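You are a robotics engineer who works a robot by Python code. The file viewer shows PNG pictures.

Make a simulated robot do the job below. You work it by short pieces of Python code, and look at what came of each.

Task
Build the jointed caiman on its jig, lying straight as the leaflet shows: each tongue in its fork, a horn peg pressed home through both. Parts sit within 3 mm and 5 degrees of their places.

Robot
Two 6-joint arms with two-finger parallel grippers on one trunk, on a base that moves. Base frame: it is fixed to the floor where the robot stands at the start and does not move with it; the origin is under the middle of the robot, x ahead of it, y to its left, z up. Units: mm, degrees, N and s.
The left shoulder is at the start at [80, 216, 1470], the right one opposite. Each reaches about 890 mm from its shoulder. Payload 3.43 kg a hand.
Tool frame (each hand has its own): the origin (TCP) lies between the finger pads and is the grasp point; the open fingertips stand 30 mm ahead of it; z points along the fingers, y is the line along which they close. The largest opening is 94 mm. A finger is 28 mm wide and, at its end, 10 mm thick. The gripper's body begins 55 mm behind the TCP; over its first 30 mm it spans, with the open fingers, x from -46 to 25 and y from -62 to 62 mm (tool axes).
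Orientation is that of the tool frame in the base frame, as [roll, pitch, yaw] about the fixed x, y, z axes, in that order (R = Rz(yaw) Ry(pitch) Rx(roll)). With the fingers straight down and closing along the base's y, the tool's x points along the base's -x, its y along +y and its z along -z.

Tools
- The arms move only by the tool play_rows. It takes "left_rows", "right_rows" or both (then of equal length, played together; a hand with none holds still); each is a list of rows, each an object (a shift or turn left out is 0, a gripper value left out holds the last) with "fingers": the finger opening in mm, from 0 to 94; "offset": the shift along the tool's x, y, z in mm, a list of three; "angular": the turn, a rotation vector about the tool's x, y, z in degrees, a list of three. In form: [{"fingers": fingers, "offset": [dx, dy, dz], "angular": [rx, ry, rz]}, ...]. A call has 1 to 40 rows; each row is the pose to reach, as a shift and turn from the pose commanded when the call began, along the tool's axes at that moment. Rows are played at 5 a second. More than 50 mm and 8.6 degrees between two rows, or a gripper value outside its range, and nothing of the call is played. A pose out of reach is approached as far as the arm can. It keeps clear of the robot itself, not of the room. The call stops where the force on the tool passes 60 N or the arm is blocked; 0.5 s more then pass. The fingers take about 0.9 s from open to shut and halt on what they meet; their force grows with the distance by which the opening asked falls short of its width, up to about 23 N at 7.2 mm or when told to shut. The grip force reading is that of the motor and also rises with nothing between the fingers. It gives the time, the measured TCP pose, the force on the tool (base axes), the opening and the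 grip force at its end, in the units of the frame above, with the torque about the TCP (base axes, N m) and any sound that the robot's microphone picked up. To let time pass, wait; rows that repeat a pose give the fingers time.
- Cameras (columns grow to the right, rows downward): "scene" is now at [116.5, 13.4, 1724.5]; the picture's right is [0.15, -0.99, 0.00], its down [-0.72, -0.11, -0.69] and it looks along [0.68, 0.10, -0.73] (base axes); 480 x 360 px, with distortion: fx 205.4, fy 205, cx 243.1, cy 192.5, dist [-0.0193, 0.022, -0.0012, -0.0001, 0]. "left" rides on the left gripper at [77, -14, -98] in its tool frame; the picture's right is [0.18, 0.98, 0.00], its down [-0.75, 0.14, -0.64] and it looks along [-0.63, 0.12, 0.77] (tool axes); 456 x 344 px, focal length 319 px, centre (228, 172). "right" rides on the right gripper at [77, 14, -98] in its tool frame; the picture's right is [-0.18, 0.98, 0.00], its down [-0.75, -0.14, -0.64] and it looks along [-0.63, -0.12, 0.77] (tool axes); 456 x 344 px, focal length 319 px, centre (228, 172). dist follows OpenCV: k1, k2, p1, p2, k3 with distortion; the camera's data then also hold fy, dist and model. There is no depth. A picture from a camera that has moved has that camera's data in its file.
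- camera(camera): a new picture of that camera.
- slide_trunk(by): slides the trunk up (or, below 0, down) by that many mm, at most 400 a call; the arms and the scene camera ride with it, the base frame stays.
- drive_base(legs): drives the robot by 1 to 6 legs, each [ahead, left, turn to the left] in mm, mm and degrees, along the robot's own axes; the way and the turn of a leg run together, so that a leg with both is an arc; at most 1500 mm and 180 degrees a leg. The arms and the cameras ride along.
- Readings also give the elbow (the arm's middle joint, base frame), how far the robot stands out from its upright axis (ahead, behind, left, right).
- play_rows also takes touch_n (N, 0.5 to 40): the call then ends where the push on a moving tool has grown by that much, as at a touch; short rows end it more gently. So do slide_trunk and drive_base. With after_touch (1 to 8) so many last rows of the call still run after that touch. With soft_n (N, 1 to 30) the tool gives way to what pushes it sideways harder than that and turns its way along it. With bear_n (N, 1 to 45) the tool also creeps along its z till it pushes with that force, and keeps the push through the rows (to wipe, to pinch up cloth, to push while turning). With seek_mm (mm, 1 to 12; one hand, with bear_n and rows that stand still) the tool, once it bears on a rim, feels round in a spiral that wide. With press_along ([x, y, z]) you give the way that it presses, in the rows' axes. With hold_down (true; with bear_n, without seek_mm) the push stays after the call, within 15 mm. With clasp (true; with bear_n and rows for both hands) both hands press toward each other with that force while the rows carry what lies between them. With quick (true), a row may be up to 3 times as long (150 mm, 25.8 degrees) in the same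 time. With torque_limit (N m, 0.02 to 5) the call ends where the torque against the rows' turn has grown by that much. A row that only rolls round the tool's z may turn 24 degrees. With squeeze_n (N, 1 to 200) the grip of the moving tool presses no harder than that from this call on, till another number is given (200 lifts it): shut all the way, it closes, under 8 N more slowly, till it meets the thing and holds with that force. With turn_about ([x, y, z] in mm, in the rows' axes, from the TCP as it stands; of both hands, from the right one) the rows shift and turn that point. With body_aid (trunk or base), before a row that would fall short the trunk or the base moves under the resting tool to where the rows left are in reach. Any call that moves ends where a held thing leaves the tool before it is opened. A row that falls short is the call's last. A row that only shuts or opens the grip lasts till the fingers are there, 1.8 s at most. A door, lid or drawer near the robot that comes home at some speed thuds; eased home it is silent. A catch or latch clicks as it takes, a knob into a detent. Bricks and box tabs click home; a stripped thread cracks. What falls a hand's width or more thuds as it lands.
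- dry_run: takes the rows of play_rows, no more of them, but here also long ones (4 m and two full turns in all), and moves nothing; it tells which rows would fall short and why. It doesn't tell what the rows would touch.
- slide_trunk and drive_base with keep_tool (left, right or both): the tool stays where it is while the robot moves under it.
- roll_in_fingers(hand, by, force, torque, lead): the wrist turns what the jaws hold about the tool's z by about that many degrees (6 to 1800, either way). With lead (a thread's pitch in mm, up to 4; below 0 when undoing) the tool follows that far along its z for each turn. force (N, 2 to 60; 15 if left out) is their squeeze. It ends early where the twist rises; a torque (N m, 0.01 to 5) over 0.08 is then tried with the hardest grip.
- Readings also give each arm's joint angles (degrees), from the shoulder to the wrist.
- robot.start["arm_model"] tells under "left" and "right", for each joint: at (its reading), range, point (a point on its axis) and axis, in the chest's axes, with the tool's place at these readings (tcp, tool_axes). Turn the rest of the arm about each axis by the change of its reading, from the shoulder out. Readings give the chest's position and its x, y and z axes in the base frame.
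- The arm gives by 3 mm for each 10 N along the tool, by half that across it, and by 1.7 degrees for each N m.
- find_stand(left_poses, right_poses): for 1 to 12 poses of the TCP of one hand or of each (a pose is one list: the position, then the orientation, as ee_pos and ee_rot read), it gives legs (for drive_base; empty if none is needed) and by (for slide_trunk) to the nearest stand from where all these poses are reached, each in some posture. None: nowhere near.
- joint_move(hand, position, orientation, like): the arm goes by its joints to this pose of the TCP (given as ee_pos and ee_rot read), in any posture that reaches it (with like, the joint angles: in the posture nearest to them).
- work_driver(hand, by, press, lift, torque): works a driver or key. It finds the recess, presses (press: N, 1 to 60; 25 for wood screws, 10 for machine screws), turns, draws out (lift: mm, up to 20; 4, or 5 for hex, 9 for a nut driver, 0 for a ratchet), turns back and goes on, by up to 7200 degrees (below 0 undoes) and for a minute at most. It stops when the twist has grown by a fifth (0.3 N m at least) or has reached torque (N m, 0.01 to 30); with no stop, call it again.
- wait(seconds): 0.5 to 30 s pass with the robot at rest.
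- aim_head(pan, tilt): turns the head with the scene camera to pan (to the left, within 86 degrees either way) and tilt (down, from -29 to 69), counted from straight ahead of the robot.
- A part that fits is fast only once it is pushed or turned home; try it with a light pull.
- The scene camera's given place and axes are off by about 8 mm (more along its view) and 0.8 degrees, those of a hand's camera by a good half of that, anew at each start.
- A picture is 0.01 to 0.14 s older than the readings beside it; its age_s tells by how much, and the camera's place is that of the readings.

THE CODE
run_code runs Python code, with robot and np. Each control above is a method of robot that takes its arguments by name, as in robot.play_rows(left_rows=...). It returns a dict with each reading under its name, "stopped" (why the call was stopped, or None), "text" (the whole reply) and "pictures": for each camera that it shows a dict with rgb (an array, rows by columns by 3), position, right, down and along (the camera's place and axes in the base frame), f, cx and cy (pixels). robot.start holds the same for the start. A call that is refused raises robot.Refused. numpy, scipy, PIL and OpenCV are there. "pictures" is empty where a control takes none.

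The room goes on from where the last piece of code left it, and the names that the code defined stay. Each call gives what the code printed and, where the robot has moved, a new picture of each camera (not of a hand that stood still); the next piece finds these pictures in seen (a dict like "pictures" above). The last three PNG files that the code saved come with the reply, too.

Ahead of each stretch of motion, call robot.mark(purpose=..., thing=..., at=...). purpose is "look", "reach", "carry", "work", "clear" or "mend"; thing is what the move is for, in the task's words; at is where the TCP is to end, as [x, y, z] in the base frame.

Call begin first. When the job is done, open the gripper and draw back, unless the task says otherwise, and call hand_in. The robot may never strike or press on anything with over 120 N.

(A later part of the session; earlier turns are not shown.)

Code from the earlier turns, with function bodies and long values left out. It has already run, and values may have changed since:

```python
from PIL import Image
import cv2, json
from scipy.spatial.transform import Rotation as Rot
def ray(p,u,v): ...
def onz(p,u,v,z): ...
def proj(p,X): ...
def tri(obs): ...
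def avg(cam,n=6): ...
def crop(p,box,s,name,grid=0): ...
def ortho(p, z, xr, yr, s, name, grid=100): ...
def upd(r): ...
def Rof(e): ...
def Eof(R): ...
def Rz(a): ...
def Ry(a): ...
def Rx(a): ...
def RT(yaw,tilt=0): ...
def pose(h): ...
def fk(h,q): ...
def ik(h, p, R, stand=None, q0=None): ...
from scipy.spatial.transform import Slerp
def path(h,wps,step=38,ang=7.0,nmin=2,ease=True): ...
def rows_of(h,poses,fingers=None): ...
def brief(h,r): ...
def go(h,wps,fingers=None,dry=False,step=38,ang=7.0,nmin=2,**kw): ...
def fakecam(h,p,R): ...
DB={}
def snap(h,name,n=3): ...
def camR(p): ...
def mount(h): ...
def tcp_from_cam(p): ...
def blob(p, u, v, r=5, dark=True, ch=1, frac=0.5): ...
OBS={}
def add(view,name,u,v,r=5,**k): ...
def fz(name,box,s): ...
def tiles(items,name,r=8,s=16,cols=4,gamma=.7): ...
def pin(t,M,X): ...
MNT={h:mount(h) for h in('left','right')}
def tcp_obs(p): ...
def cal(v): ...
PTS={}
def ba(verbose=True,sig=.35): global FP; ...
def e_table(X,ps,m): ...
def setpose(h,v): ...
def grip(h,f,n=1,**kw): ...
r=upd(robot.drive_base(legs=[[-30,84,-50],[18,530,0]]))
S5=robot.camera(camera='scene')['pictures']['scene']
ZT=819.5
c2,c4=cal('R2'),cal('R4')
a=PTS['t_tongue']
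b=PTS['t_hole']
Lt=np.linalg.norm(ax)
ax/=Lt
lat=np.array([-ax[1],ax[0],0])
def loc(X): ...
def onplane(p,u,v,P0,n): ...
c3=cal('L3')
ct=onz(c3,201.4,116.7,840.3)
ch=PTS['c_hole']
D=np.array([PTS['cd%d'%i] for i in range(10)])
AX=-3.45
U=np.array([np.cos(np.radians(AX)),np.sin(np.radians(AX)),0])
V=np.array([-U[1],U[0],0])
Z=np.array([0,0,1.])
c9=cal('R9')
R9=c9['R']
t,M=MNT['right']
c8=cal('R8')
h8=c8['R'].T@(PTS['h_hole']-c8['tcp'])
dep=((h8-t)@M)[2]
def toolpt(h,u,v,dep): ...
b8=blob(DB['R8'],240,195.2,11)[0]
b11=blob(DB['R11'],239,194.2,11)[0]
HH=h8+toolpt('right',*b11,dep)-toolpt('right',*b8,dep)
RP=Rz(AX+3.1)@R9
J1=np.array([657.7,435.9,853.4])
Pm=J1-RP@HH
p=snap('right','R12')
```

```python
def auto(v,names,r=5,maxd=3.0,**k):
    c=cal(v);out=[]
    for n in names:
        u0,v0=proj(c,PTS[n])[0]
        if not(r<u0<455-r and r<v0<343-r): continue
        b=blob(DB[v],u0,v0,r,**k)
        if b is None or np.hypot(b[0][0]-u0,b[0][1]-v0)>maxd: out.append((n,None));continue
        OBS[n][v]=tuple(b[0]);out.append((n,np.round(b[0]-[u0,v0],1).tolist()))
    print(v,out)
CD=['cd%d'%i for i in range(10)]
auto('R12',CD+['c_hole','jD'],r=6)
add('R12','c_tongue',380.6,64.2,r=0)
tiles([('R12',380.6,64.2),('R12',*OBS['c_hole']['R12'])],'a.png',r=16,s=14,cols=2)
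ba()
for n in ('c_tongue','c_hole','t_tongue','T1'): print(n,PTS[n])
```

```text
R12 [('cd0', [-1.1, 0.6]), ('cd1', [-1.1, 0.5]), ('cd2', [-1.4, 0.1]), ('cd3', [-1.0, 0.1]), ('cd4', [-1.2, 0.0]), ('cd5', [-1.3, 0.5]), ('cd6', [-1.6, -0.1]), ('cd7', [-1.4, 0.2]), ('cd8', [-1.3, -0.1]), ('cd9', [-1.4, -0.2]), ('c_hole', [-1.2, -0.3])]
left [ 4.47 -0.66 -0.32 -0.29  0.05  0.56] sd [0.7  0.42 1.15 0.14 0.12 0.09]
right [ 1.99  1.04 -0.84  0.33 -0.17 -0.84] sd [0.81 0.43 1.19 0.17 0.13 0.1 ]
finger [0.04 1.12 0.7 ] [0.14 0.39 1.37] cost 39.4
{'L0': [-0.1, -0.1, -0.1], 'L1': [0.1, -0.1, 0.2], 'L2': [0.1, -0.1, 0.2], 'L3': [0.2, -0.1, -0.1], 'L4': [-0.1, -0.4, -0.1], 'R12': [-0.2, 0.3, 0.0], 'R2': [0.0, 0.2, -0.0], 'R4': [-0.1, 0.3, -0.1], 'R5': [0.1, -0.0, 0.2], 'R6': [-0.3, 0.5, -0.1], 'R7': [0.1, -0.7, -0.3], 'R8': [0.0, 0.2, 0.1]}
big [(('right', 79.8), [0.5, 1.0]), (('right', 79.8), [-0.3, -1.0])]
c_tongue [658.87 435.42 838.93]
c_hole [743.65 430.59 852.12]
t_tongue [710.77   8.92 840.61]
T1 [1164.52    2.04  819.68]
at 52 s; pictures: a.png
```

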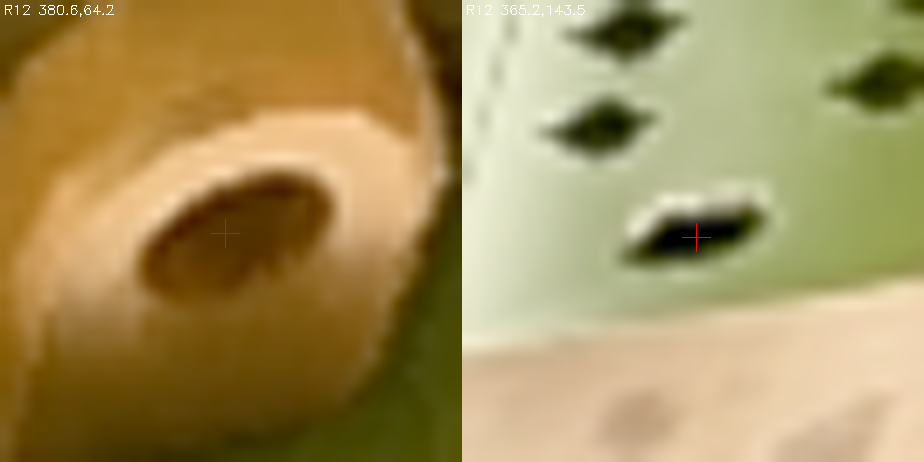

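```python
add('R12','c_tongue',381.4,64.5,r=0);ba(False);print(PTS['c_tongue'])
J1=np.r_[PTS['c_tongue'][:2],853.0];Pm=J1-RP@HH;print(Pm)
setpose('right','R12')
go('right',[(Pm-45*U-18*V+40*Z,RP),(Pm-45*U+4*Z,RP)],step=32)
p=snap('right','R13');c=cal('R13');print(c['tcp'],Eof(c['R']))
print(proj(c,[PTS[n] for n in CD+['c_hole','c_tongue']]))
crop(p,(170,160,310,245),8,'a.png',10)
```

```text
[658.19 435.53 839.87]
[623.44 437.62 856.04]
right t 53.4 pos [575.6, 440.0, 861.7] rot [179.9, 25.5, 176.5] F [0.3, 0.1, -1.5] T [0.01, -0.01, 0.0] open 47.2 grip 22.9 stopped: None
   | right joints allow a turn about the tool's z of: [130.0, -210.0]
[575.92 439.68 861.87] [179.91  25.49 176.53]
[[241.67 221.59]
 [243.51 225.65]
 [245.09 229.49]
 [246.66 232.94]
 [248.16 236.06]
 [263.92 219.01]
 [264.82 223.25]
 [265.71 227.05]
 [266.48 230.79]
 [267.24 233.98]
 [258.95 239.17]
 [247.01 191.83]]
at 53 s; pictures: scene, right, a.png
```

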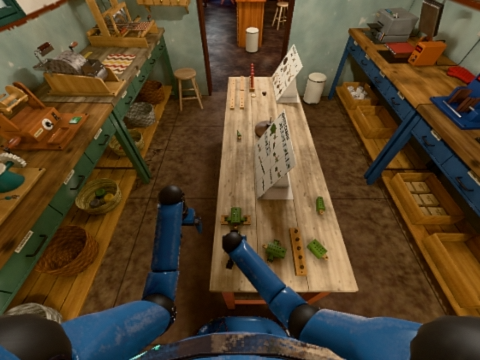

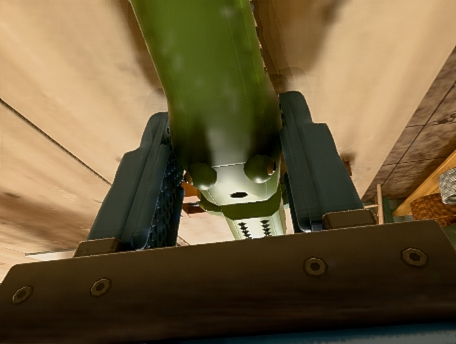

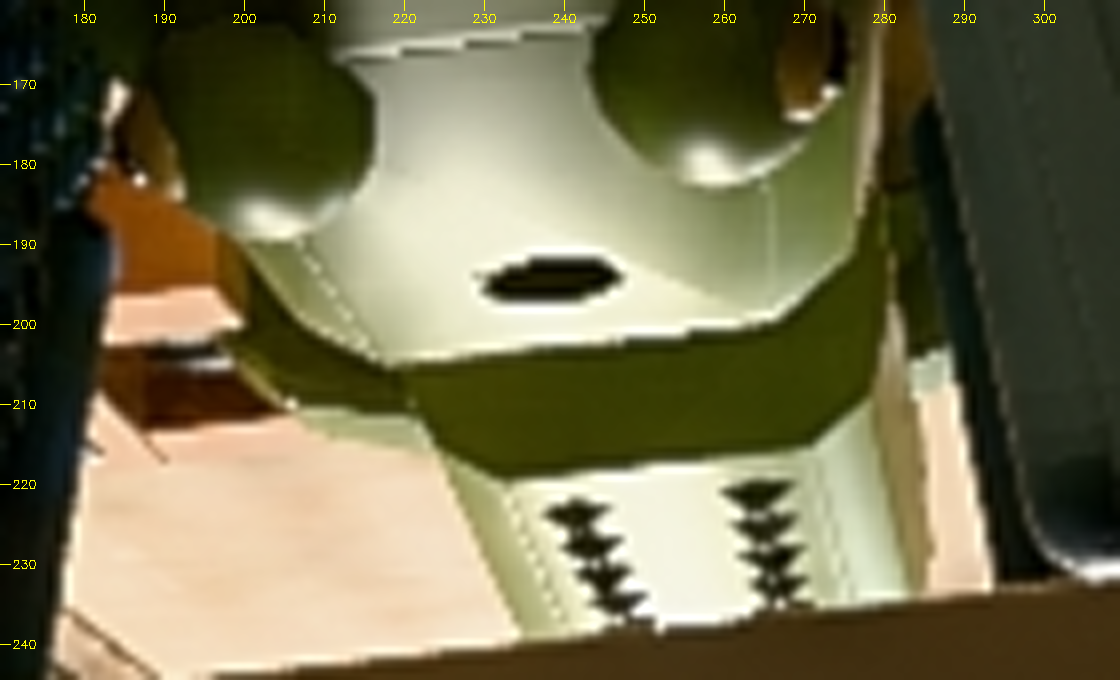

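```python
setpose('right','R13')
p0,R0=pose('right')
tgt=Pm-32*U
ps=[]
for i,(s,dz) in enumerate([(.3,-1.2),(.65,-2.6),(1,-3.8),(1,-4.6),(1,-5.4),(1,-6.2),(1,-7),(1,-7.8),(1,-8.6)]):
    q=p0+(tgt-p0)*s;q[2]=p0[2]+dz
    ps.append((q,Slerp([0,1],Rot.from_matrix([R0,RP]))(s).as_matrix()))
r=upd(robot.play_rows(right_rows=rows_of('right',ps),touch_n=2.0));brief('right',r)
p=snap('right','R14');c=cal('R14');print(c['tcp'],Eof(c['R']))
print(proj(c,[PTS[n] for n in ('cd0','cd5')]),blob(p,239,194.3,11))
crop(p,(170,160,310,245),8,'a.png',10)
```

```text
right t 55.3 pos [592.9, 440.5, 855.1] rot [-179.3, 25.5, 176.9] F [0.3, 0.0, -0.5] T [0.03, -0.02, 0.01] open 47.2 grip 23.1 stopped: stopped in row 7 (right hand): the force on the tool changed by as much as was asked; the commanded pose now lies on the row's line, as far along as the tool got
   | right joints allow a turn about the tool's z of: [130.0, -210.0]
   | stopped in row 7 (right hand): the force on the tool changed by as much as was asked; the commanded pose now lies on the row's line, as far along as the tool got
[592.9  439.29 855.52] [-179.36   25.5   176.84]
[[238.42 223.82]
 [262.57 221.31]] (array([238.6 , 194.51]), np.float64(16.875), np.float64(5.25))
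at 55 s; pictures: scene, right, a.png
```

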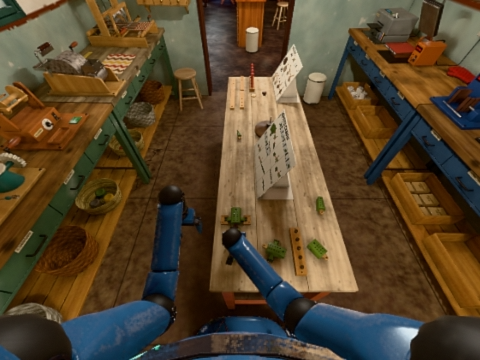

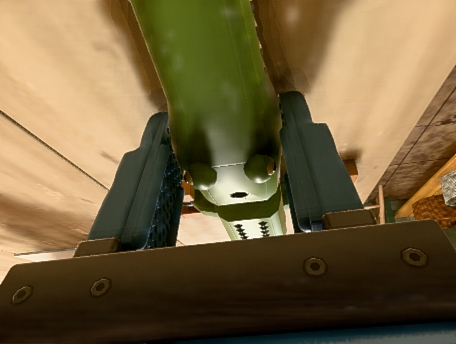

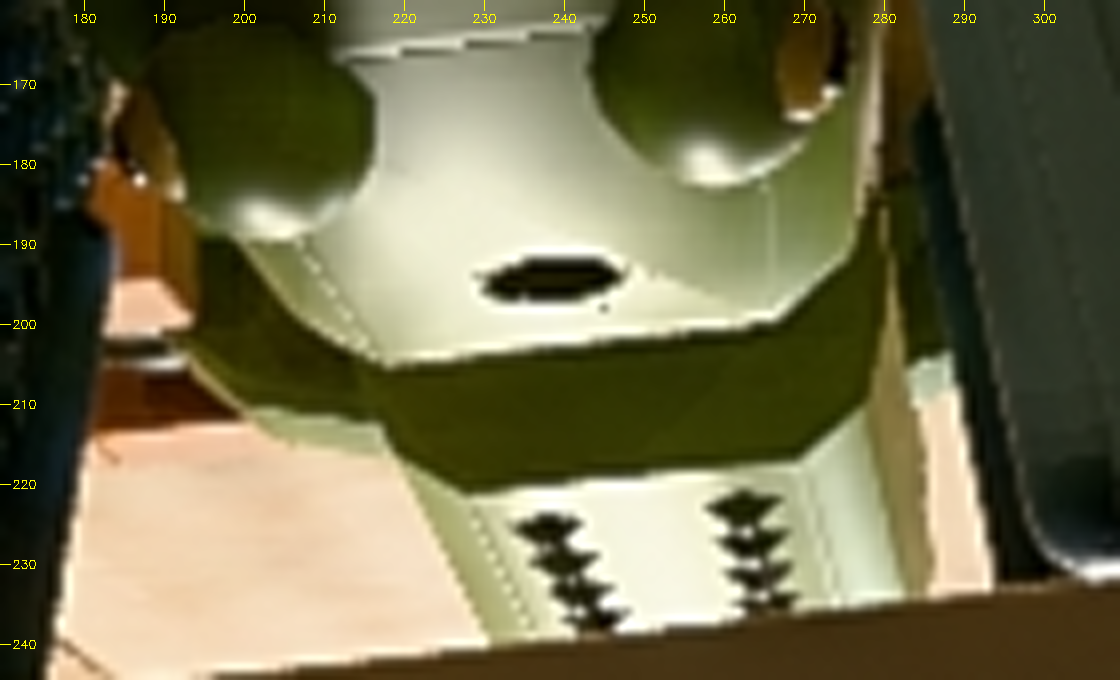

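```python
def slide(h,d,ss,touch=5,lat=None,R=None,**kw):
    p0,R0=pose(h)
    lat=np.zeros(3) if lat is None else np.array(lat,float)
    ps=[]
    for i,s in enumerate(ss):
        w=min(1,(i+1)/2)
        ps.append((p0+d*s+lat*w,R0 if R is None else Slerp([0,1],Rot.from_matrix([R0,R]))(w).as_matrix()))
    r=upd(robot.play_rows(**{h+'_rows':rows_of(h,ps)},touch_n=touch,**kw));brief(h,r);return r
robot.mark(purpose="carry",thing="caiman head",at=Pm.tolist())
slide('right',U,[3,6,8.5,11,14,18,22,25,27.5,29,30,31,32],touch=5,lat=[0,0,.3])
p=snap('right','R15');c=cal('R15');print(c['tcp'],Eof(c['R']),'hole',c['tcp']+c['R']@HH)
print(proj(c,[PTS[n] for n in ('cd0','cd5')]),blob(p,239,194.3,11))
crop(p,(170,160,310,245),8,'a.png',10)
```

```text
right t 58.2 pos [624.8, 438.6, 856.6] rot [-179.3, 25.5, 176.9] F [-0.7, 0.8, -1.0] T [0.02, 0.01, 0.0] open 47.2 grip 23.1 stopped: None
   | right joints allow a turn about the tool's z of: [130.0, -210.0]
[624.71 438.26 856.66] [-179.38   25.43  176.87] hole [659.48 436.25 853.66]
[[229.33 207.38]
 [257.13 204.32]] (array([238.61, 194.56]), np.float64(17.375), np.float64(5.5))
at 58 s; pictures: scene, right, a.png
```

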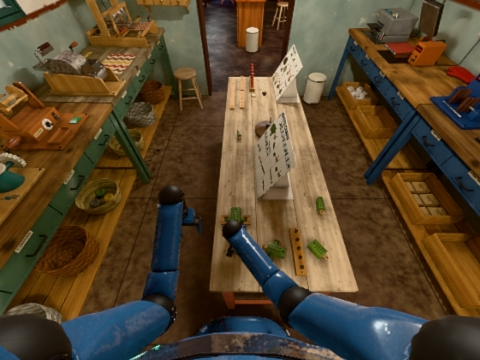

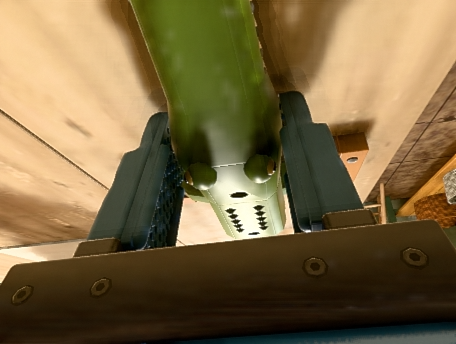

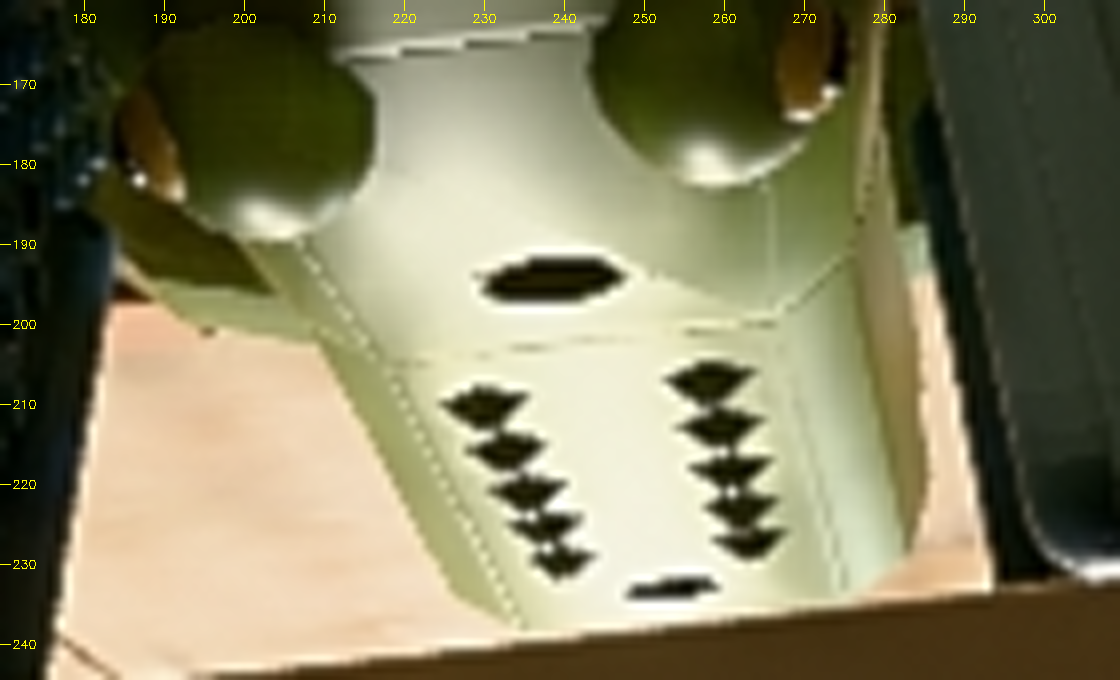

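```python
tiles([('R15',229.9,210.3),('R15',258.2,207.2),('R15',239.5,229.3),('R15',263,227),('R15',253.3,233),('R15',352,159),('R14',238,225.6),('R14',262.4,223)],'a.png',gamma=1.2)
crop(DB['R15'],(320,120,380,190),10,'b.png',10)
print(proj(cal('R15'),[PTS[n] for n in ('jC','jD','c_hole','cd4','cd9')]))
```

```text
[[351.3  159.61]
 [342.34 180.99]
 [252.73 231.79]
 [239.32 227.42]
 [262.31 225.09]]
at 58 s; pictures: a.png, b.png
```

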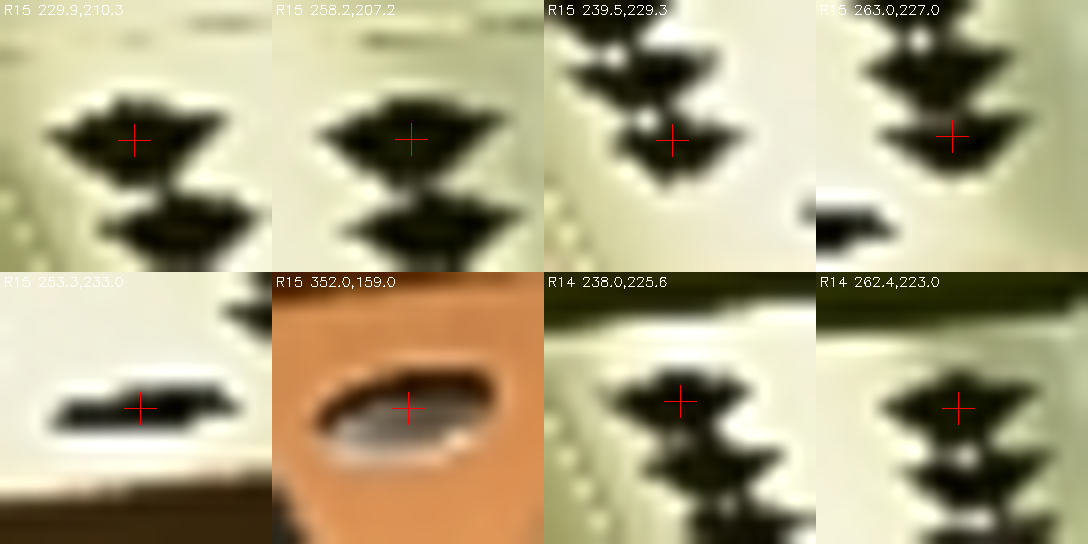

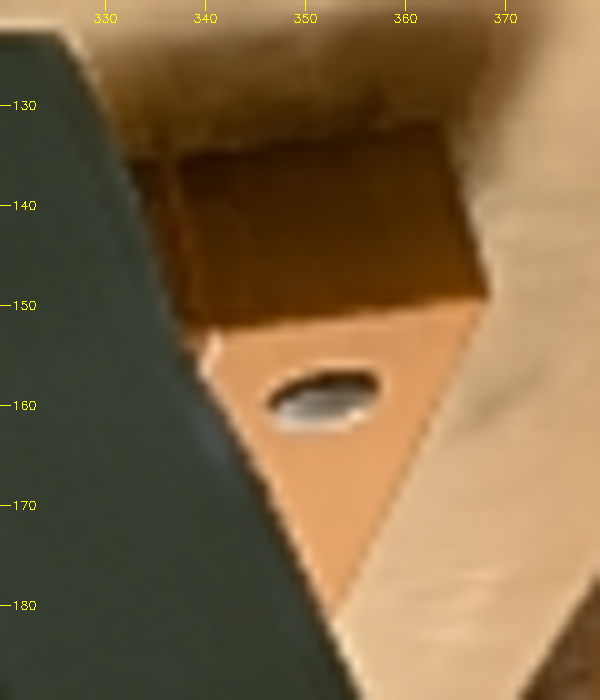

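```python
for n,uv in {'jC':(351.9,159.4),'c_hole':(253.4,233.0),'cd0':(230,209.7),'cd5':(258.2,206.7),'cd4':(239.6,229),'cd9':(263,226.5)}.items(): add('R15',n,*uv,r=0)
for n,uv in {'cd0':(238,225.4),'cd5':(262.4,222.7)}.items(): add('R14',n,*uv,r=0)
ba()
c8=cal('R8'); h8=c8['R'].T@(PTS['h_hole']-c8['tcp']); t,M=MNT['right'];dep=((h8-t)@M)[2]
HH=h8+toolpt('right',238.6,194.55,dep)-toolpt('right',*b8,dep)
c=cal('R15');hh=c['tcp']+c['R']@HH
print('head hole',hh,'tongue',PTS['c_tongue'],'diff U,V',(hh-PTS['c_tongue'])@U,(hh-PTS['c_tongue'])@V,PTS['c_hole'],PTS['cd0'],PTS['T1'])
```

```text
left [ 4.36 -0.57 -0.06 -0.26  0.03  0.55] sd [0.67 0.4  1.1  0.12 0.11 0.09]
right [ 1.91  0.93 -0.45  0.33 -0.14 -0.81] sd [0.79 0.4  1.11 0.17 0.12 0.09]
finger [0.02 1.07 0.93] [0.14 0.38 1.32] cost 42.2
{'L0': [-0.2, -0.1, -0.2], 'L1': [0.2, -0.2, 0.2], 'L2': [-0.1, -0.3, 0.3], 'L3': [0.3, -0.1, -0.0], 'L4': [-0.0, -0.3, -0.1], 'R12': [-0.0, 0.6, 0.3], 'R14': [0.0, 0.2, -0.0], 'R15': [-0.1, -0.4, -0.4], 'R2': [-0.0, 0.1, -0.1], 'R4': [-0.1, 0.4, -0.1], 'R5': [0.2, -0.1, 0.2], 'R6': [-0.3, 0.4, -0.1], 'R7': [0.1, -0.7, -0.3], 'R8': [0.0, 0.3, 0.1]}
big [(('right', 79.8), [0.5, 1.1]), (('right', 79.8), [-0.3, -1.1])]
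head hole [659.35 435.68 853.45] tongue [657.68 435.54 840.73] diff U,V 1.6545632226000646 0.2400071994994166 [742.98 430.65 852.65] [681.85 426.4  853.26] [1164.77    2.1   819.41]
at 58 s; pictures: none, as the robot has not moved
```

```python
def shift(h,d,n=1,**kw):
    p0,R0=pose(h)
    r=upd(robot.play_rows(**{h+'_rows':rows_of(h,[(p0+np.array(d,float)*(i+1)/n,R0) for i in range(n)])},**kw));brief(h,r);return r
shift('right',-1.4*U-0.2*V-0.3*Z)
p=snap('right','R16')
def track(a,b,u,v,r=9):
    A=cv2.cvtColor(DB[a]['rgb'],cv2.COLOR_RGB2GRAY);B=cv2.cvtColor(DB[b]['rgb'],cv2.COLOR_RGB2GRAY)
    q,s,e=cv2.calcOpticalFlowPyrLK(A,B,np.array([[[u,v]]],np.float32),None,winSize=(2*r+1,2*r+1),maxLevel=1,criteria=(3,50,.001))
    return q[0,0]
for n in ('jC','c_hole','cd4','cd9'):
    q=track('R15','R16',*OBS[n]['R15'],r=6);print(n,q-OBS[n]['R15']);OBS[n]['R16']=tuple(q)
ba(False)
c=cal('R16');hh=c['tcp']+c['R']@HH;print(hh,(hh-PTS['c_tongue'])@U,(hh-PTS['c_tongue'])@V,blob(p,239,194.3,11))
```

```text
right t 58.6 pos [624.4, 437.8, 856.2] rot [-179.3, 25.5, 176.9] F [0.9, 0.4, -0.9] T [-0.03, -0.02, 0.0] open 47.2 grip 22.4 stopped: None
   | right joints allow a turn about the tool's z of: [130.0, -210.0]
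jC [1.56 1.3 ]
c_hole [1.21 0.51]
cd4 [1.26 0.76]
cd9 [1.13 0.76]
[658.89 435.14 853.22] 1.3721651996486375 -0.5026000788549161 (array([238.61, 194.56]), np.float64(17.375), np.float64(5.5))
at 59 s; pictures: scene
```

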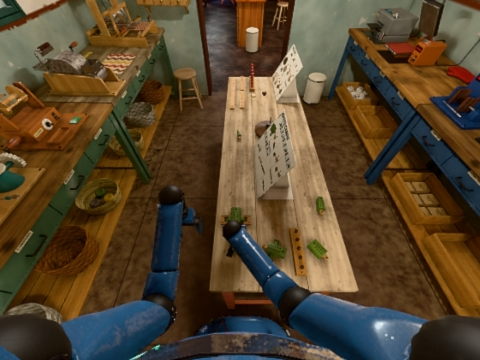

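```python
p0,R0=pose('right')
rows=rows_of('right',[(p0-1.0*U+0.5*V,R0)]*3);rows[2]['fingers']=62.
robot.mark(purpose="clear",thing="caiman head",at=[640,410,945])
r=upd(robot.play_rows(right_rows=rows));brief('right',r)
snap('right','R17');setpose('right','R17');p0,R0=pose('right')
go('right',[(p0+np.array([-6,0,40]),RT(AX,20)),((640,410,945),RT(AX,0))],step=30,ang=6)
p=snap('right','R18')
crop(p,(220,0,380,200),6,'a.png',10)
```

```text
right t 59.5 pos [622.8, 438.6, 855.9] rot [-179.3, 25.5, 176.9] F [0.6, -0.2, 0.0] T [0.02, -0.03, -0.02] open 62.1 grip 0.1 stopped: None
   | left_mean force: [-0.07, 0.17, -0.01]
   | right_mean force: [0.17, -0.24, 0.07]
   | right joints allow a turn about the tool's z of: [130.0, -210.0]
right t 61.3 pos [640.9, 412.1, 945.0] rot [179.9, -0.4, 176.8] F [-0.5, -0.4, -0.5] T [-0.01, -0.02, 0.01] open 62.1 grip 0.1 stopped: None
   | right joints allow a turn about the tool's z of: [140.0, -190.0]
at 61 s; pictures: scene, right, a.png
```

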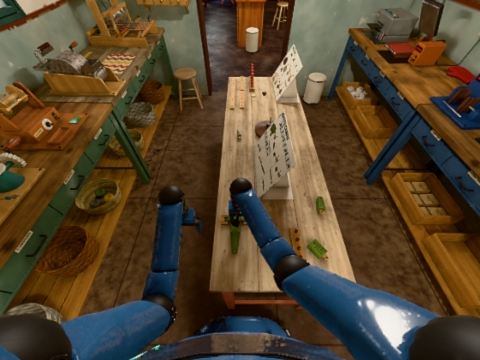

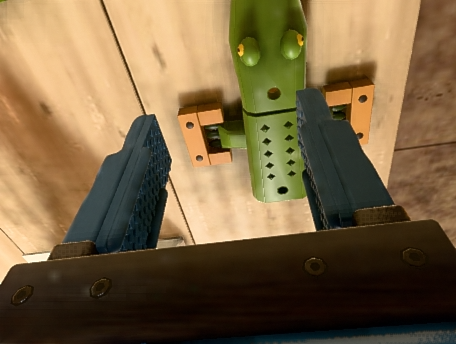

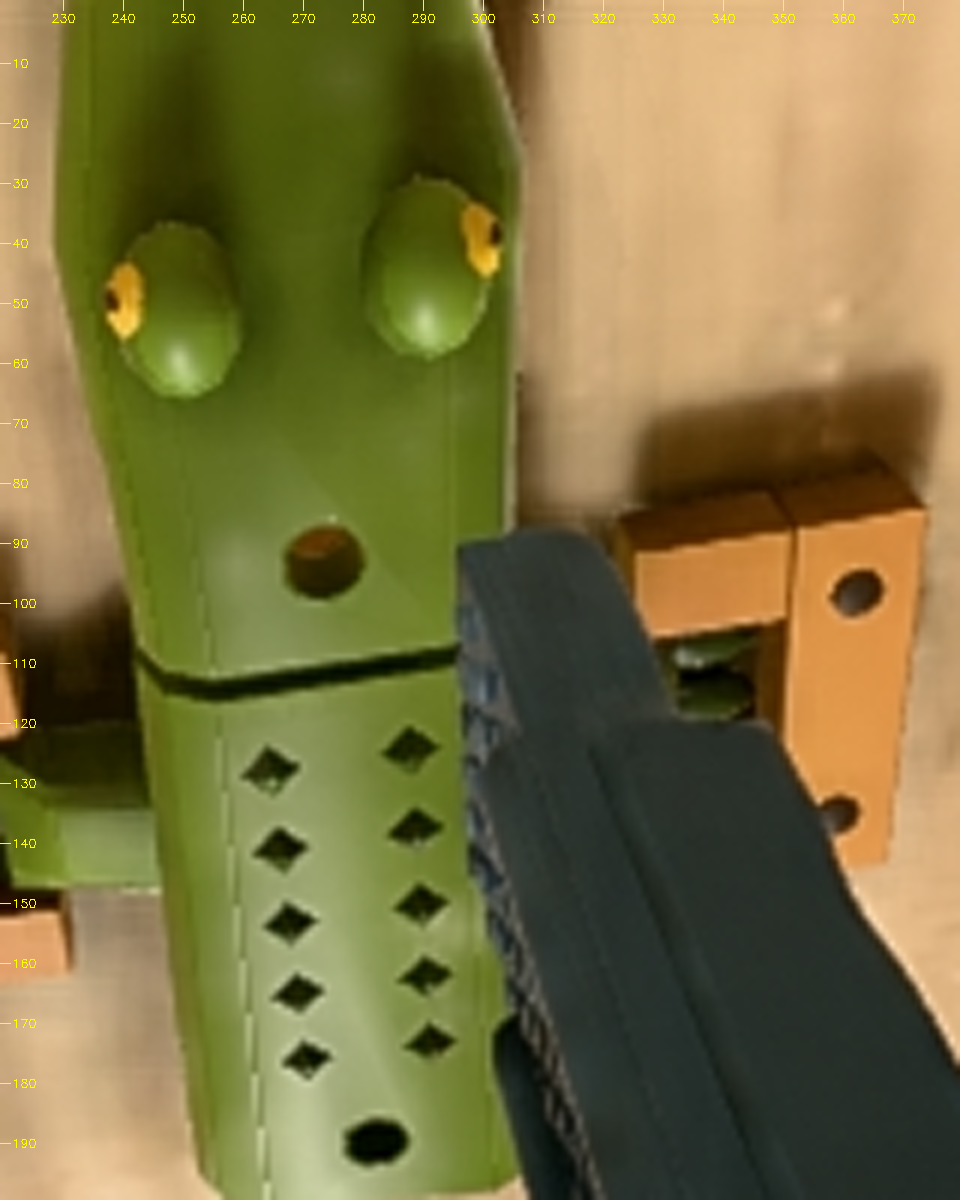

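```python
auto('R18',CD+['c_hole'],r=7);auto('R18',['jA','jB','jC'],r=6,ch=0)
ba(False)
c=cal('R18');b=blob(DB['R18'],273.5,93.2,9);H1=onz(c,273.5,93.2,853.5);print(b,H1,PTS['c_tongue'],(H1-PTS['c_tongue'])@U,(H1-PTS['c_tongue'])@V)
print('eyes',onz(c,240.3,49.5,856),onz(c,299.7,39.5,856))
print('gap',onz(c,275,110,853.5),onz(c,275.3,113.3,853.5))
c4=cal('L4')
for z in (860,865,870): print(z,onz(c4,395.5,151,z),onz(c4,421.3,109.5,z),onz(c4,452,59,z))
print([onz(S5,u,v,865) for u,v in [(295.2,230.8),(296.5,238.8),(298,247.5),(299.5,256.7),(301.2,266.3)]])
robot.mark(purpose="reach",thing="horn peg",at=[575,170,945])
setpose('right','R18')
go('right',[((572,172,950),RT(AX,0))],fingers=44)
p=snap('right','R19')
crop(p,(140,0,340,240),5,'a.png',10)
```

```text
R18 [('cd0', [0.8, -0.3]), ('cd1', [0.9, 0.1]), ('cd2', [1.1, 0.2]), ('cd3', [1.0, 0.1]), ('cd4', [1.2, 0.0]), ('cd5', [0.9, -0.5]), ('cd6', [0.9, -0.1]), ('cd7', [1.0, -0.2]), ('cd8', [1.1, 0.0]), ('cd9', [1.1, -0.1]), ('c_hole', [1.1, -0.1])]
R18 [('jA', [1.0, -0.0]), ('jB', [0.8, -0.2]), ('jC', [1.3, -0.8])]
(array([273.56,  93.41]), np.float64(13.125), np.float64(11.875)) [657.82 436.12 853.5 ] [657.5  435.81 841.32] 0.29741612037016285 0.3310932648783301
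eyes [625.28 421.22 856.  ] [627.46 455.13 856.  ]
gap [669.94 435.39 853.5 ] [672.43 435.24 853.5 ]
860 [606.27 164.53 860.  ] [566.11 166.5  860.  ] [526.52 167.96 860.  ]
865 [602.91 160.83 865.  ] [563.68 162.75 865.  ] [525.   164.18 865.  ]
870 [599.55 157.13 870.  ] [561.24 159.   870.  ] [523.48 160.4  870.  ]
[array([594.44, 170.68, 865.  ]), array([556.14, 173.06, 865.  ]), array([516.48, 175.15, 865.  ]), array([476.71, 177.6 , 865.  ]), array([437.32, 179.48, 865.  ])]
right t 63.2 pos [567.9, 171.9, 952.7] rot [-180.0, 0.3, 176.5] F [-0.4, -0.8, -1.4] T [-0.02, -0.01, 0.0] open 44.5 grip 0.2 stopped: None
   | right joints allow a turn about the tool's z of: [170.0, -170.0]
at 63 s; pictures: scene, right, a.png
```

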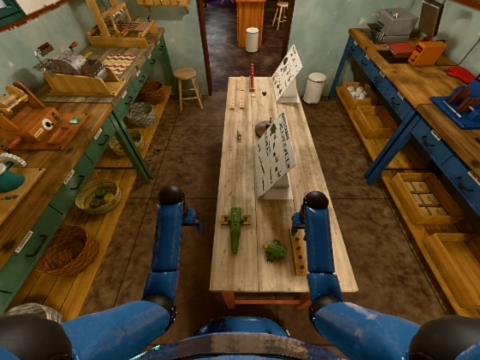

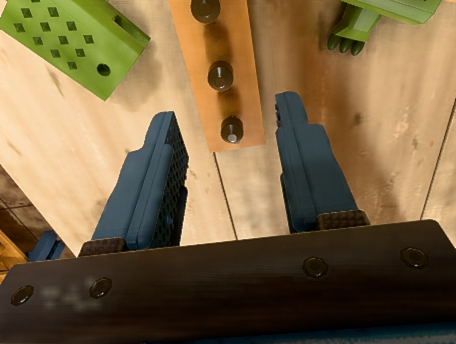

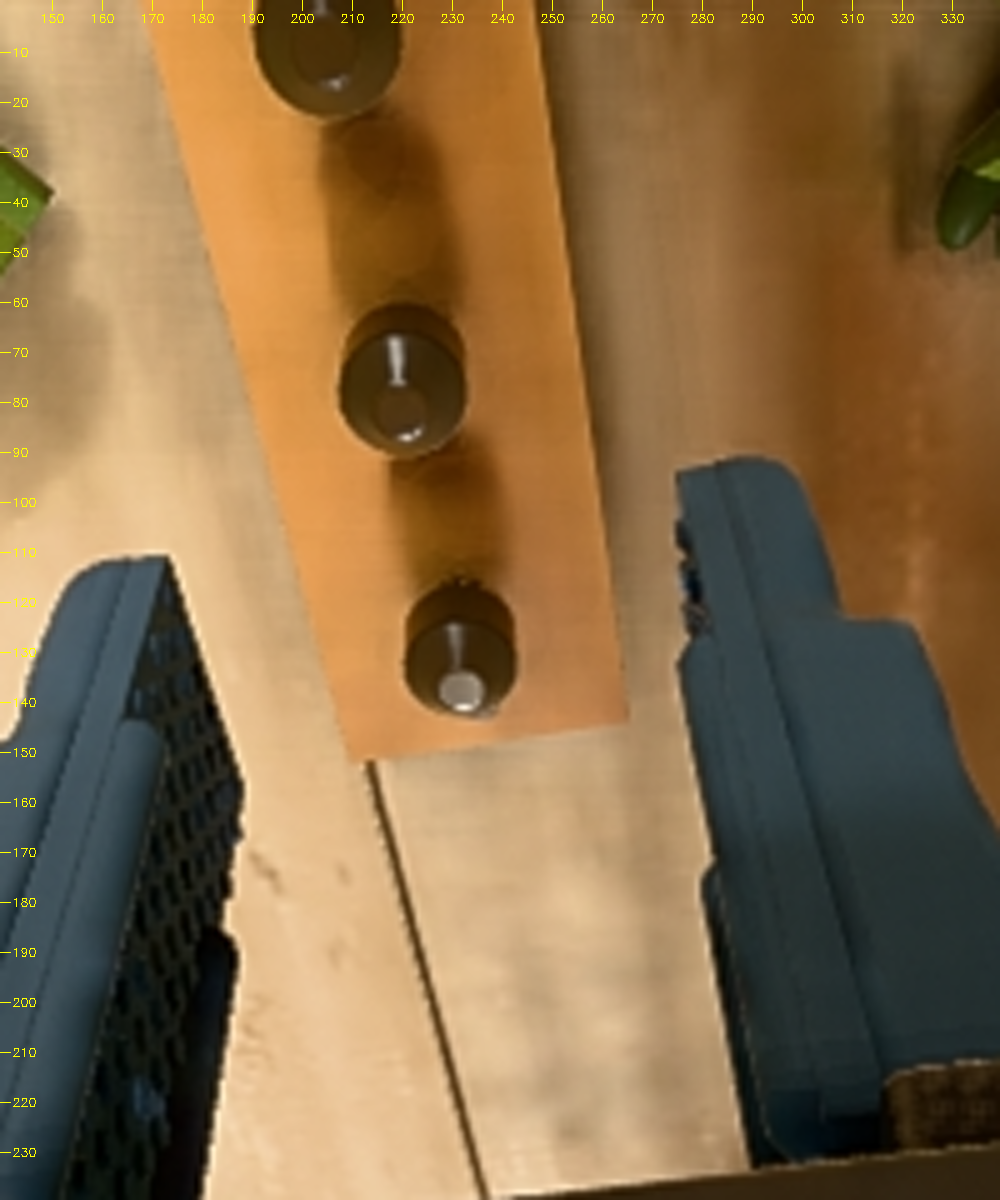

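```python
add('R19','b_hole',103.7,69.3,r=9)
auto('R19',['bd0','bd1','bd2','bd3','bd4'],r=8)
ba(False)
print('rack corner',tri([(cal('R19'),265,144),(cal('L4'),398.7,167.2)]))
tiles([('L4',395.5,151),('L4',421.3,109.5),('R19',231.5,129),('R19',220,75.5),('R4',12,19),('L4',447,59)],'a.png',r=22,s=9,cols=3,gamma=.5)
```

```text
R19 [('bd0', [0.2, 1.4]), ('bd1', [0.1, 1.5]), ('bd2', [0.3, 1.2]), ('bd3', [0.1, 1.3]), ('bd4', [0.2, 1.3])]
rack corner (array([631.55, 183.82, 849.49]), [array([-0. , -0.1]), array([-0. ,  0.1])])
at 63 s; pictures: a.png
```

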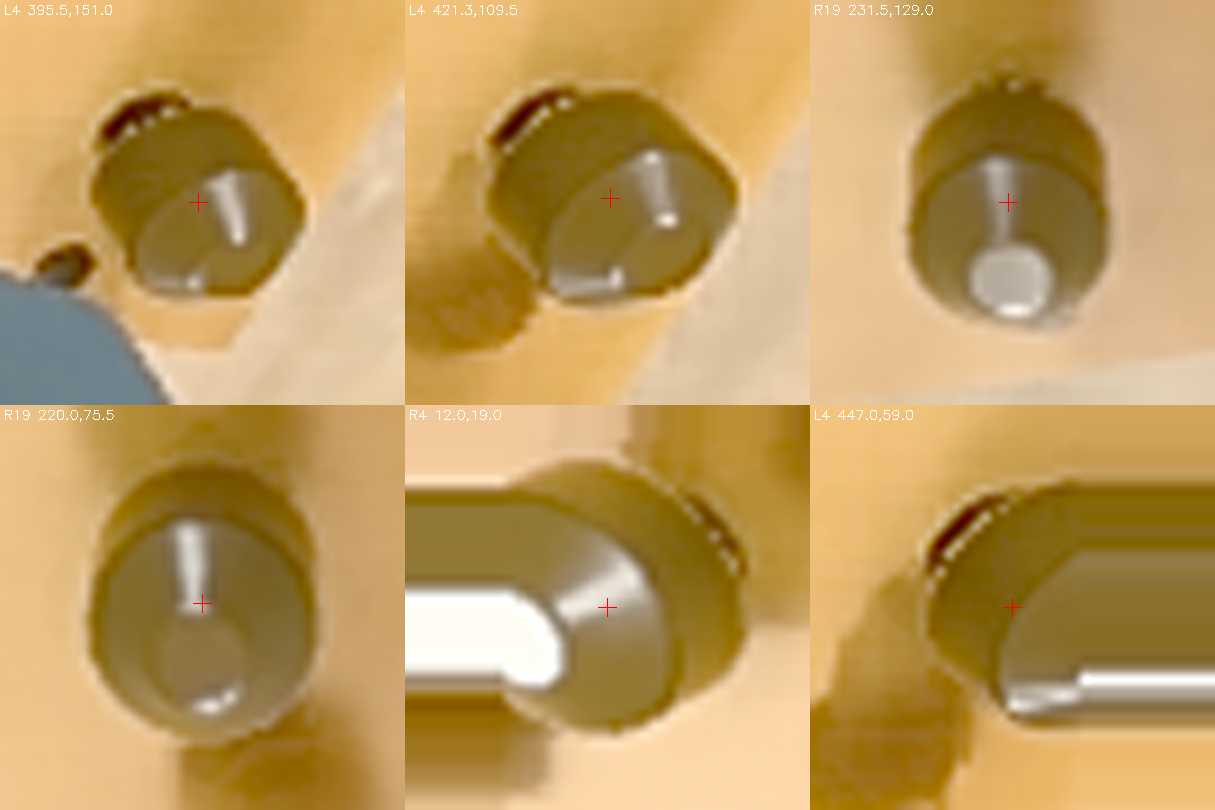

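```python
cL,cR=cal('L4'),cal('R19')
for nm,a,b in [('top0',(398.2,158.1),(231.9,137.6)),('up0',(397.6,154.4),(231.7,132.9)),('lo0',(393.1,147.4),(231.5,124.9)),('top1',(425.4,115.5),(219.8,82.1)),('up1',(424.7,112.2),(220.1,78.2)),('lo1',(418.5,106.2),(220.1,71.6))]:
    print(nm,*tri([(cL,*a),(cR,*b)]))
print('dia',np.linalg.norm(onz(cR,207.4,78.2,865)-onz(cR,232.8,78.2,865)),np.linalg.norm(onz(cR,220.4,132.9,865)-onz(cR,243,132.9,865)))
def circ(c,C,r,n=40):
    a=np.linspace(0,2*np.pi,n);return proj(c,np.array(C)+r*np.stack([np.cos(a),np.sin(a),0*a],1))
def overlay(c,box,s,curves,name=None,gamma=.6,pts=()):
    x0,y0,x1,y1=box
    im=cv2.resize((255*(c['rgb'][y0:y1,x0:x1]/255.)**gamma).astype(np.uint8),None,fx=s,fy=s,interpolation=cv2.INTER_CUBIC)
    cols=[(255,0,0),(0,255,255),(255,0,255),(0,0,255)]
    for i,cu in enumerate(curves):
        q=((np.array(cu)-[x0,y0]+.5)*s*16).astype(np.int32);cv2.polylines(im,[q],False,cols[i%4],1,cv2.LINE_AA,4)
    for u,v in pts: cv2.drawMarker(im,(int((u-x0+.5)*s),int((v-y0+.5)*s)),(255,0,0),cv2.MARKER_CROSS,12,1)
    if name: Image.fromarray(im).save(name)
    return im
print(cR['tcp'],Eof(cR['R']))
```

```text
top0 [607.43 163.46 869.  ] [array([-0.,  0.]), array([-0., -0.])]
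up0 [605.93 163.69 865.68] [array([ 0. , -0.1]), array([0. , 0.2])]
lo0 [605.56 163.63 856.08] [array([ 0.1, -0.3]), array([0. , 0.3])]
top1 [566.78 165.53 868.86] [array([-0. ,  0.1]), array([-0. , -0.2])]
up1 [565.69 165.91 865.83] [array([-0. ,  0.1]), array([-0. , -0.2])]
lo1 [565.65 165.67 856.33] [array([ 0.1, -0.2]), array([0. , 0.2])]
dia 15.525685470616814 15.596937191766191
[567.25 171.32 953.16] [-179.97    0.29  176.36]
at 63 s; pictures: none, as the robot has not moved
```

```python
PEG=[np.array([605.9,163.6,856.2])-40.1*i*np.array([np.cos(np.radians(-3.2)),np.sin(np.radians(-3.2)),0]) for i in range(5)]
RV=RT(AX,0)
setpose('right','R19')
robot.mark(purpose="reach",thing="horn peg",at=[606,163.6,888.6])
g=PEG[0]+32.4*Z
go('right',[(g+[-8,1,35],RV),(g+12*Z,RV)],fingers=30,step=22)
p=snap('right','R20');c=cal('R20');print(c['tcp'],Eof(c['R']))
def pegcurves(c,P): return [circ(c,P,7.75),circ(c,P+9.6*Z,7.75),circ(c,P+12.7*Z,3)]
overlay(c,(170,0,300,160),7,pegcurves(c,PEG[0])+pegcurves(c,PEG[1]),'a.png');
```

```text
right t 64.7 pos [609.2, 162.9, 897.3] rot [-180.0, -0.1, 176.7] F [-0.1, 0.8, -0.3] T [-0.01, 0.0, -0.03] open 30.1 grip 0.0 stopped: None
   | right joints allow a turn about the tool's z of: [170.0, -160.0]
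[608.84 162.68 897.29] [179.94  -0.13 176.64]
at 65 s; pictures: scene, right, a.png
```

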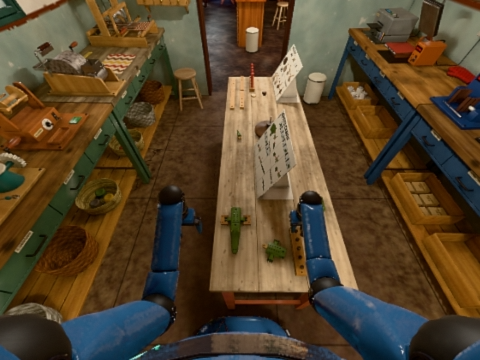

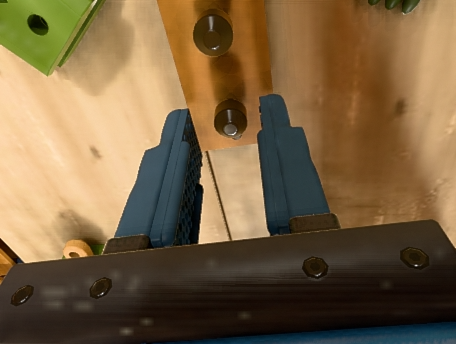

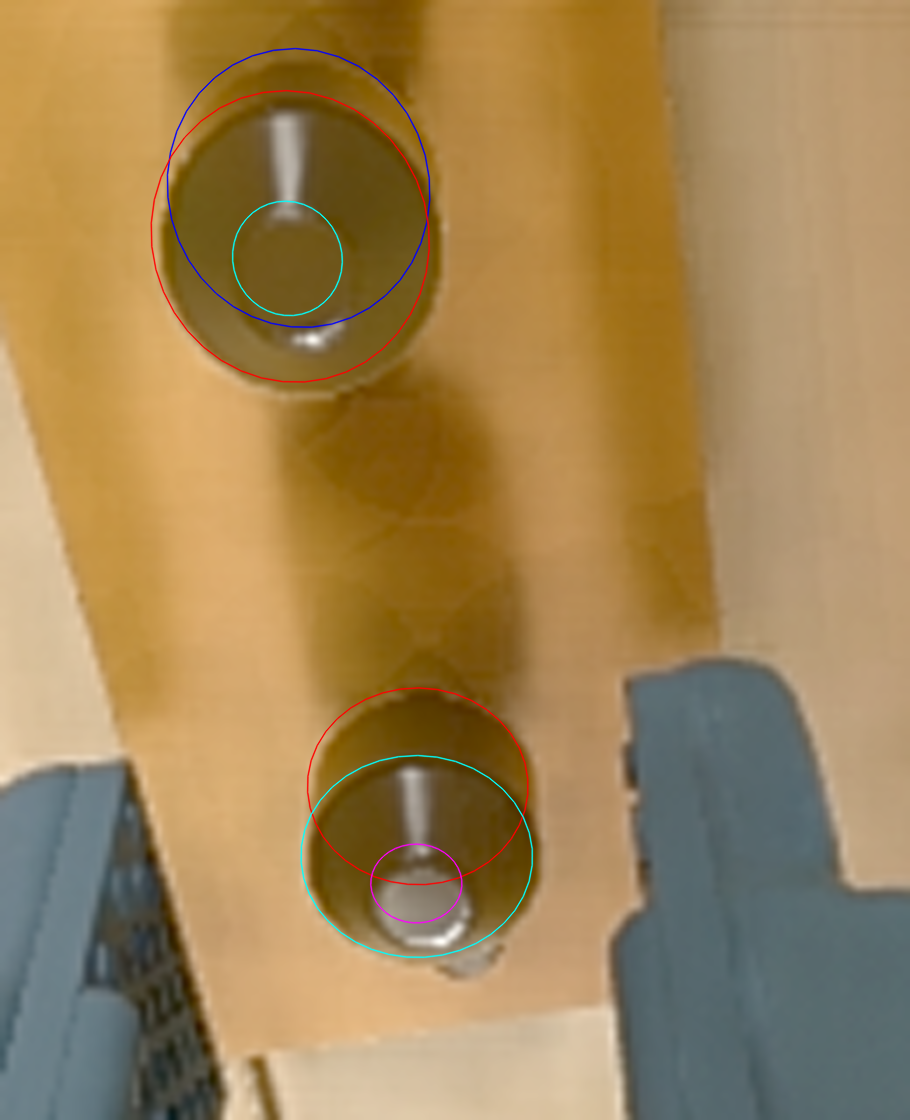

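```python
setpose('right','R20')
go('right',[((606.6,164.1,888.7),RV)],step=6)
p=snap('right','R21');c=cal('R21');print(c['tcp'],Eof(c['R']))
PEG[0]=np.array([606.3,164.1,856.2])
def pegcurves(c,P): return [circ(c,P,7.75),circ(c,P+9.6*Z,7.75),circ(c,P+13.8*Z,3.2)]
a=overlay(c,(170,0,300,170),5,pegcurves(c,PEG[0]))
if abs(c['tcp'][2]-888.7)<1.3:
    grip('right',0)
    p=snap('right','R22');c=cal('R22');print(c['tcp'],Eof(c['R']))
    a=np.hstack([a,overlay(c,(170,0,300,170),5,pegcurves(c,PEG[0]))])
Image.fromarray(a).save('a.png')
```

```text
right t 65.6 pos [606.4, 166.0, 889.8] rot [-179.9, 0.0, 176.7] F [0.0, -0.3, -0.7] T [-0.04, -0.02, 0.01] open 30.1 grip 0.1 stopped: None
   | right joints allow a turn about the tool's z of: [170.0, -160.0]
[606.18 165.   889.74] [-179.9    -0.02  176.65]
right t 66.5 pos [606.7, 166.0, 889.5] rot [-179.9, 0.0, 176.7] F [-0.8, -0.8, -0.2] T [-0.02, -0.03, -0.01] open 14.5 grip 23.3 stopped: None
   | left_mean force: [-0.05, -0.06, -0.16]
   | right_mean force: [-0.06, -0.15, -0.13]
   | right joints allow a turn about the tool's z of: [170.0, -160.0]
[606.48 165.   889.44] [-179.9    -0.02  176.65]
at 67 s; pictures: scene, right, a.png
```

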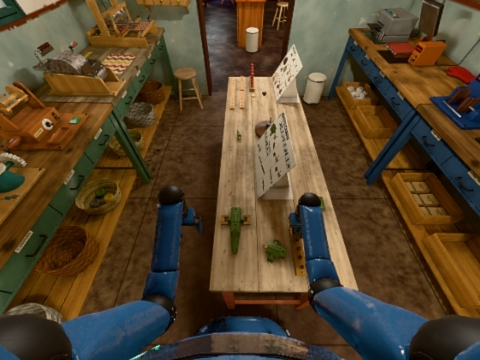

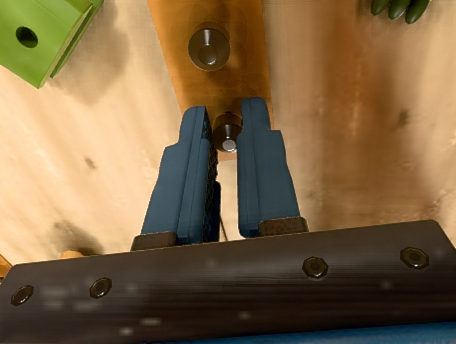

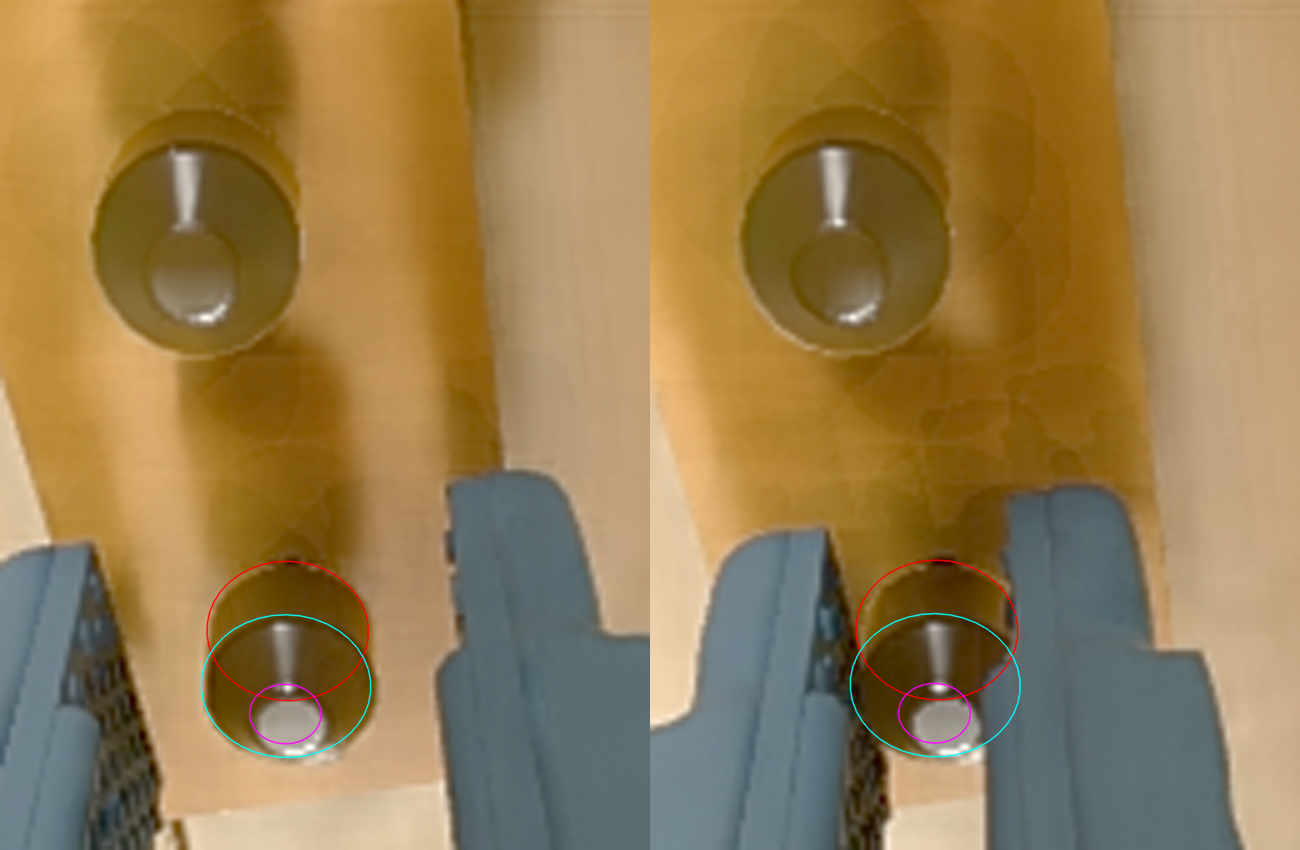

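```python
setpose('right','R22');p0,_=pose('right')
robot.mark(purpose="carry",thing="horn peg",at=[H1[0],H1[1],932])
go('right',[(p0+18*Z,RV),(p0+42*Z,RV),(p0+[8,40,58],RV),((H1[0]-5,H1[1]-30,946),RV),((H1[0],H1[1],936),RV)],step=30)
p=snap('right','R23');c=cal('R23');print(c['tcp'],Eof(c['R']))
overlay(c,(170,40,290,170),9,[circ(c,H1,4.2)],'a.png');
```

```text
right t 69.4 pos [660.6, 439.2, 935.5] rot [-180.0, 0.0, 176.7] F [-0.5, 1.0, 0.8] T [-0.03, -0.02, -0.02] open 14.5 grip 23.0 stopped: None
   | right joints allow a turn about the tool's z of: [140.0, -200.0]
[660.25 438.34 935.88] [-179.89   -0.09  176.68]
at 69 s; pictures: scene, right, a.png
```

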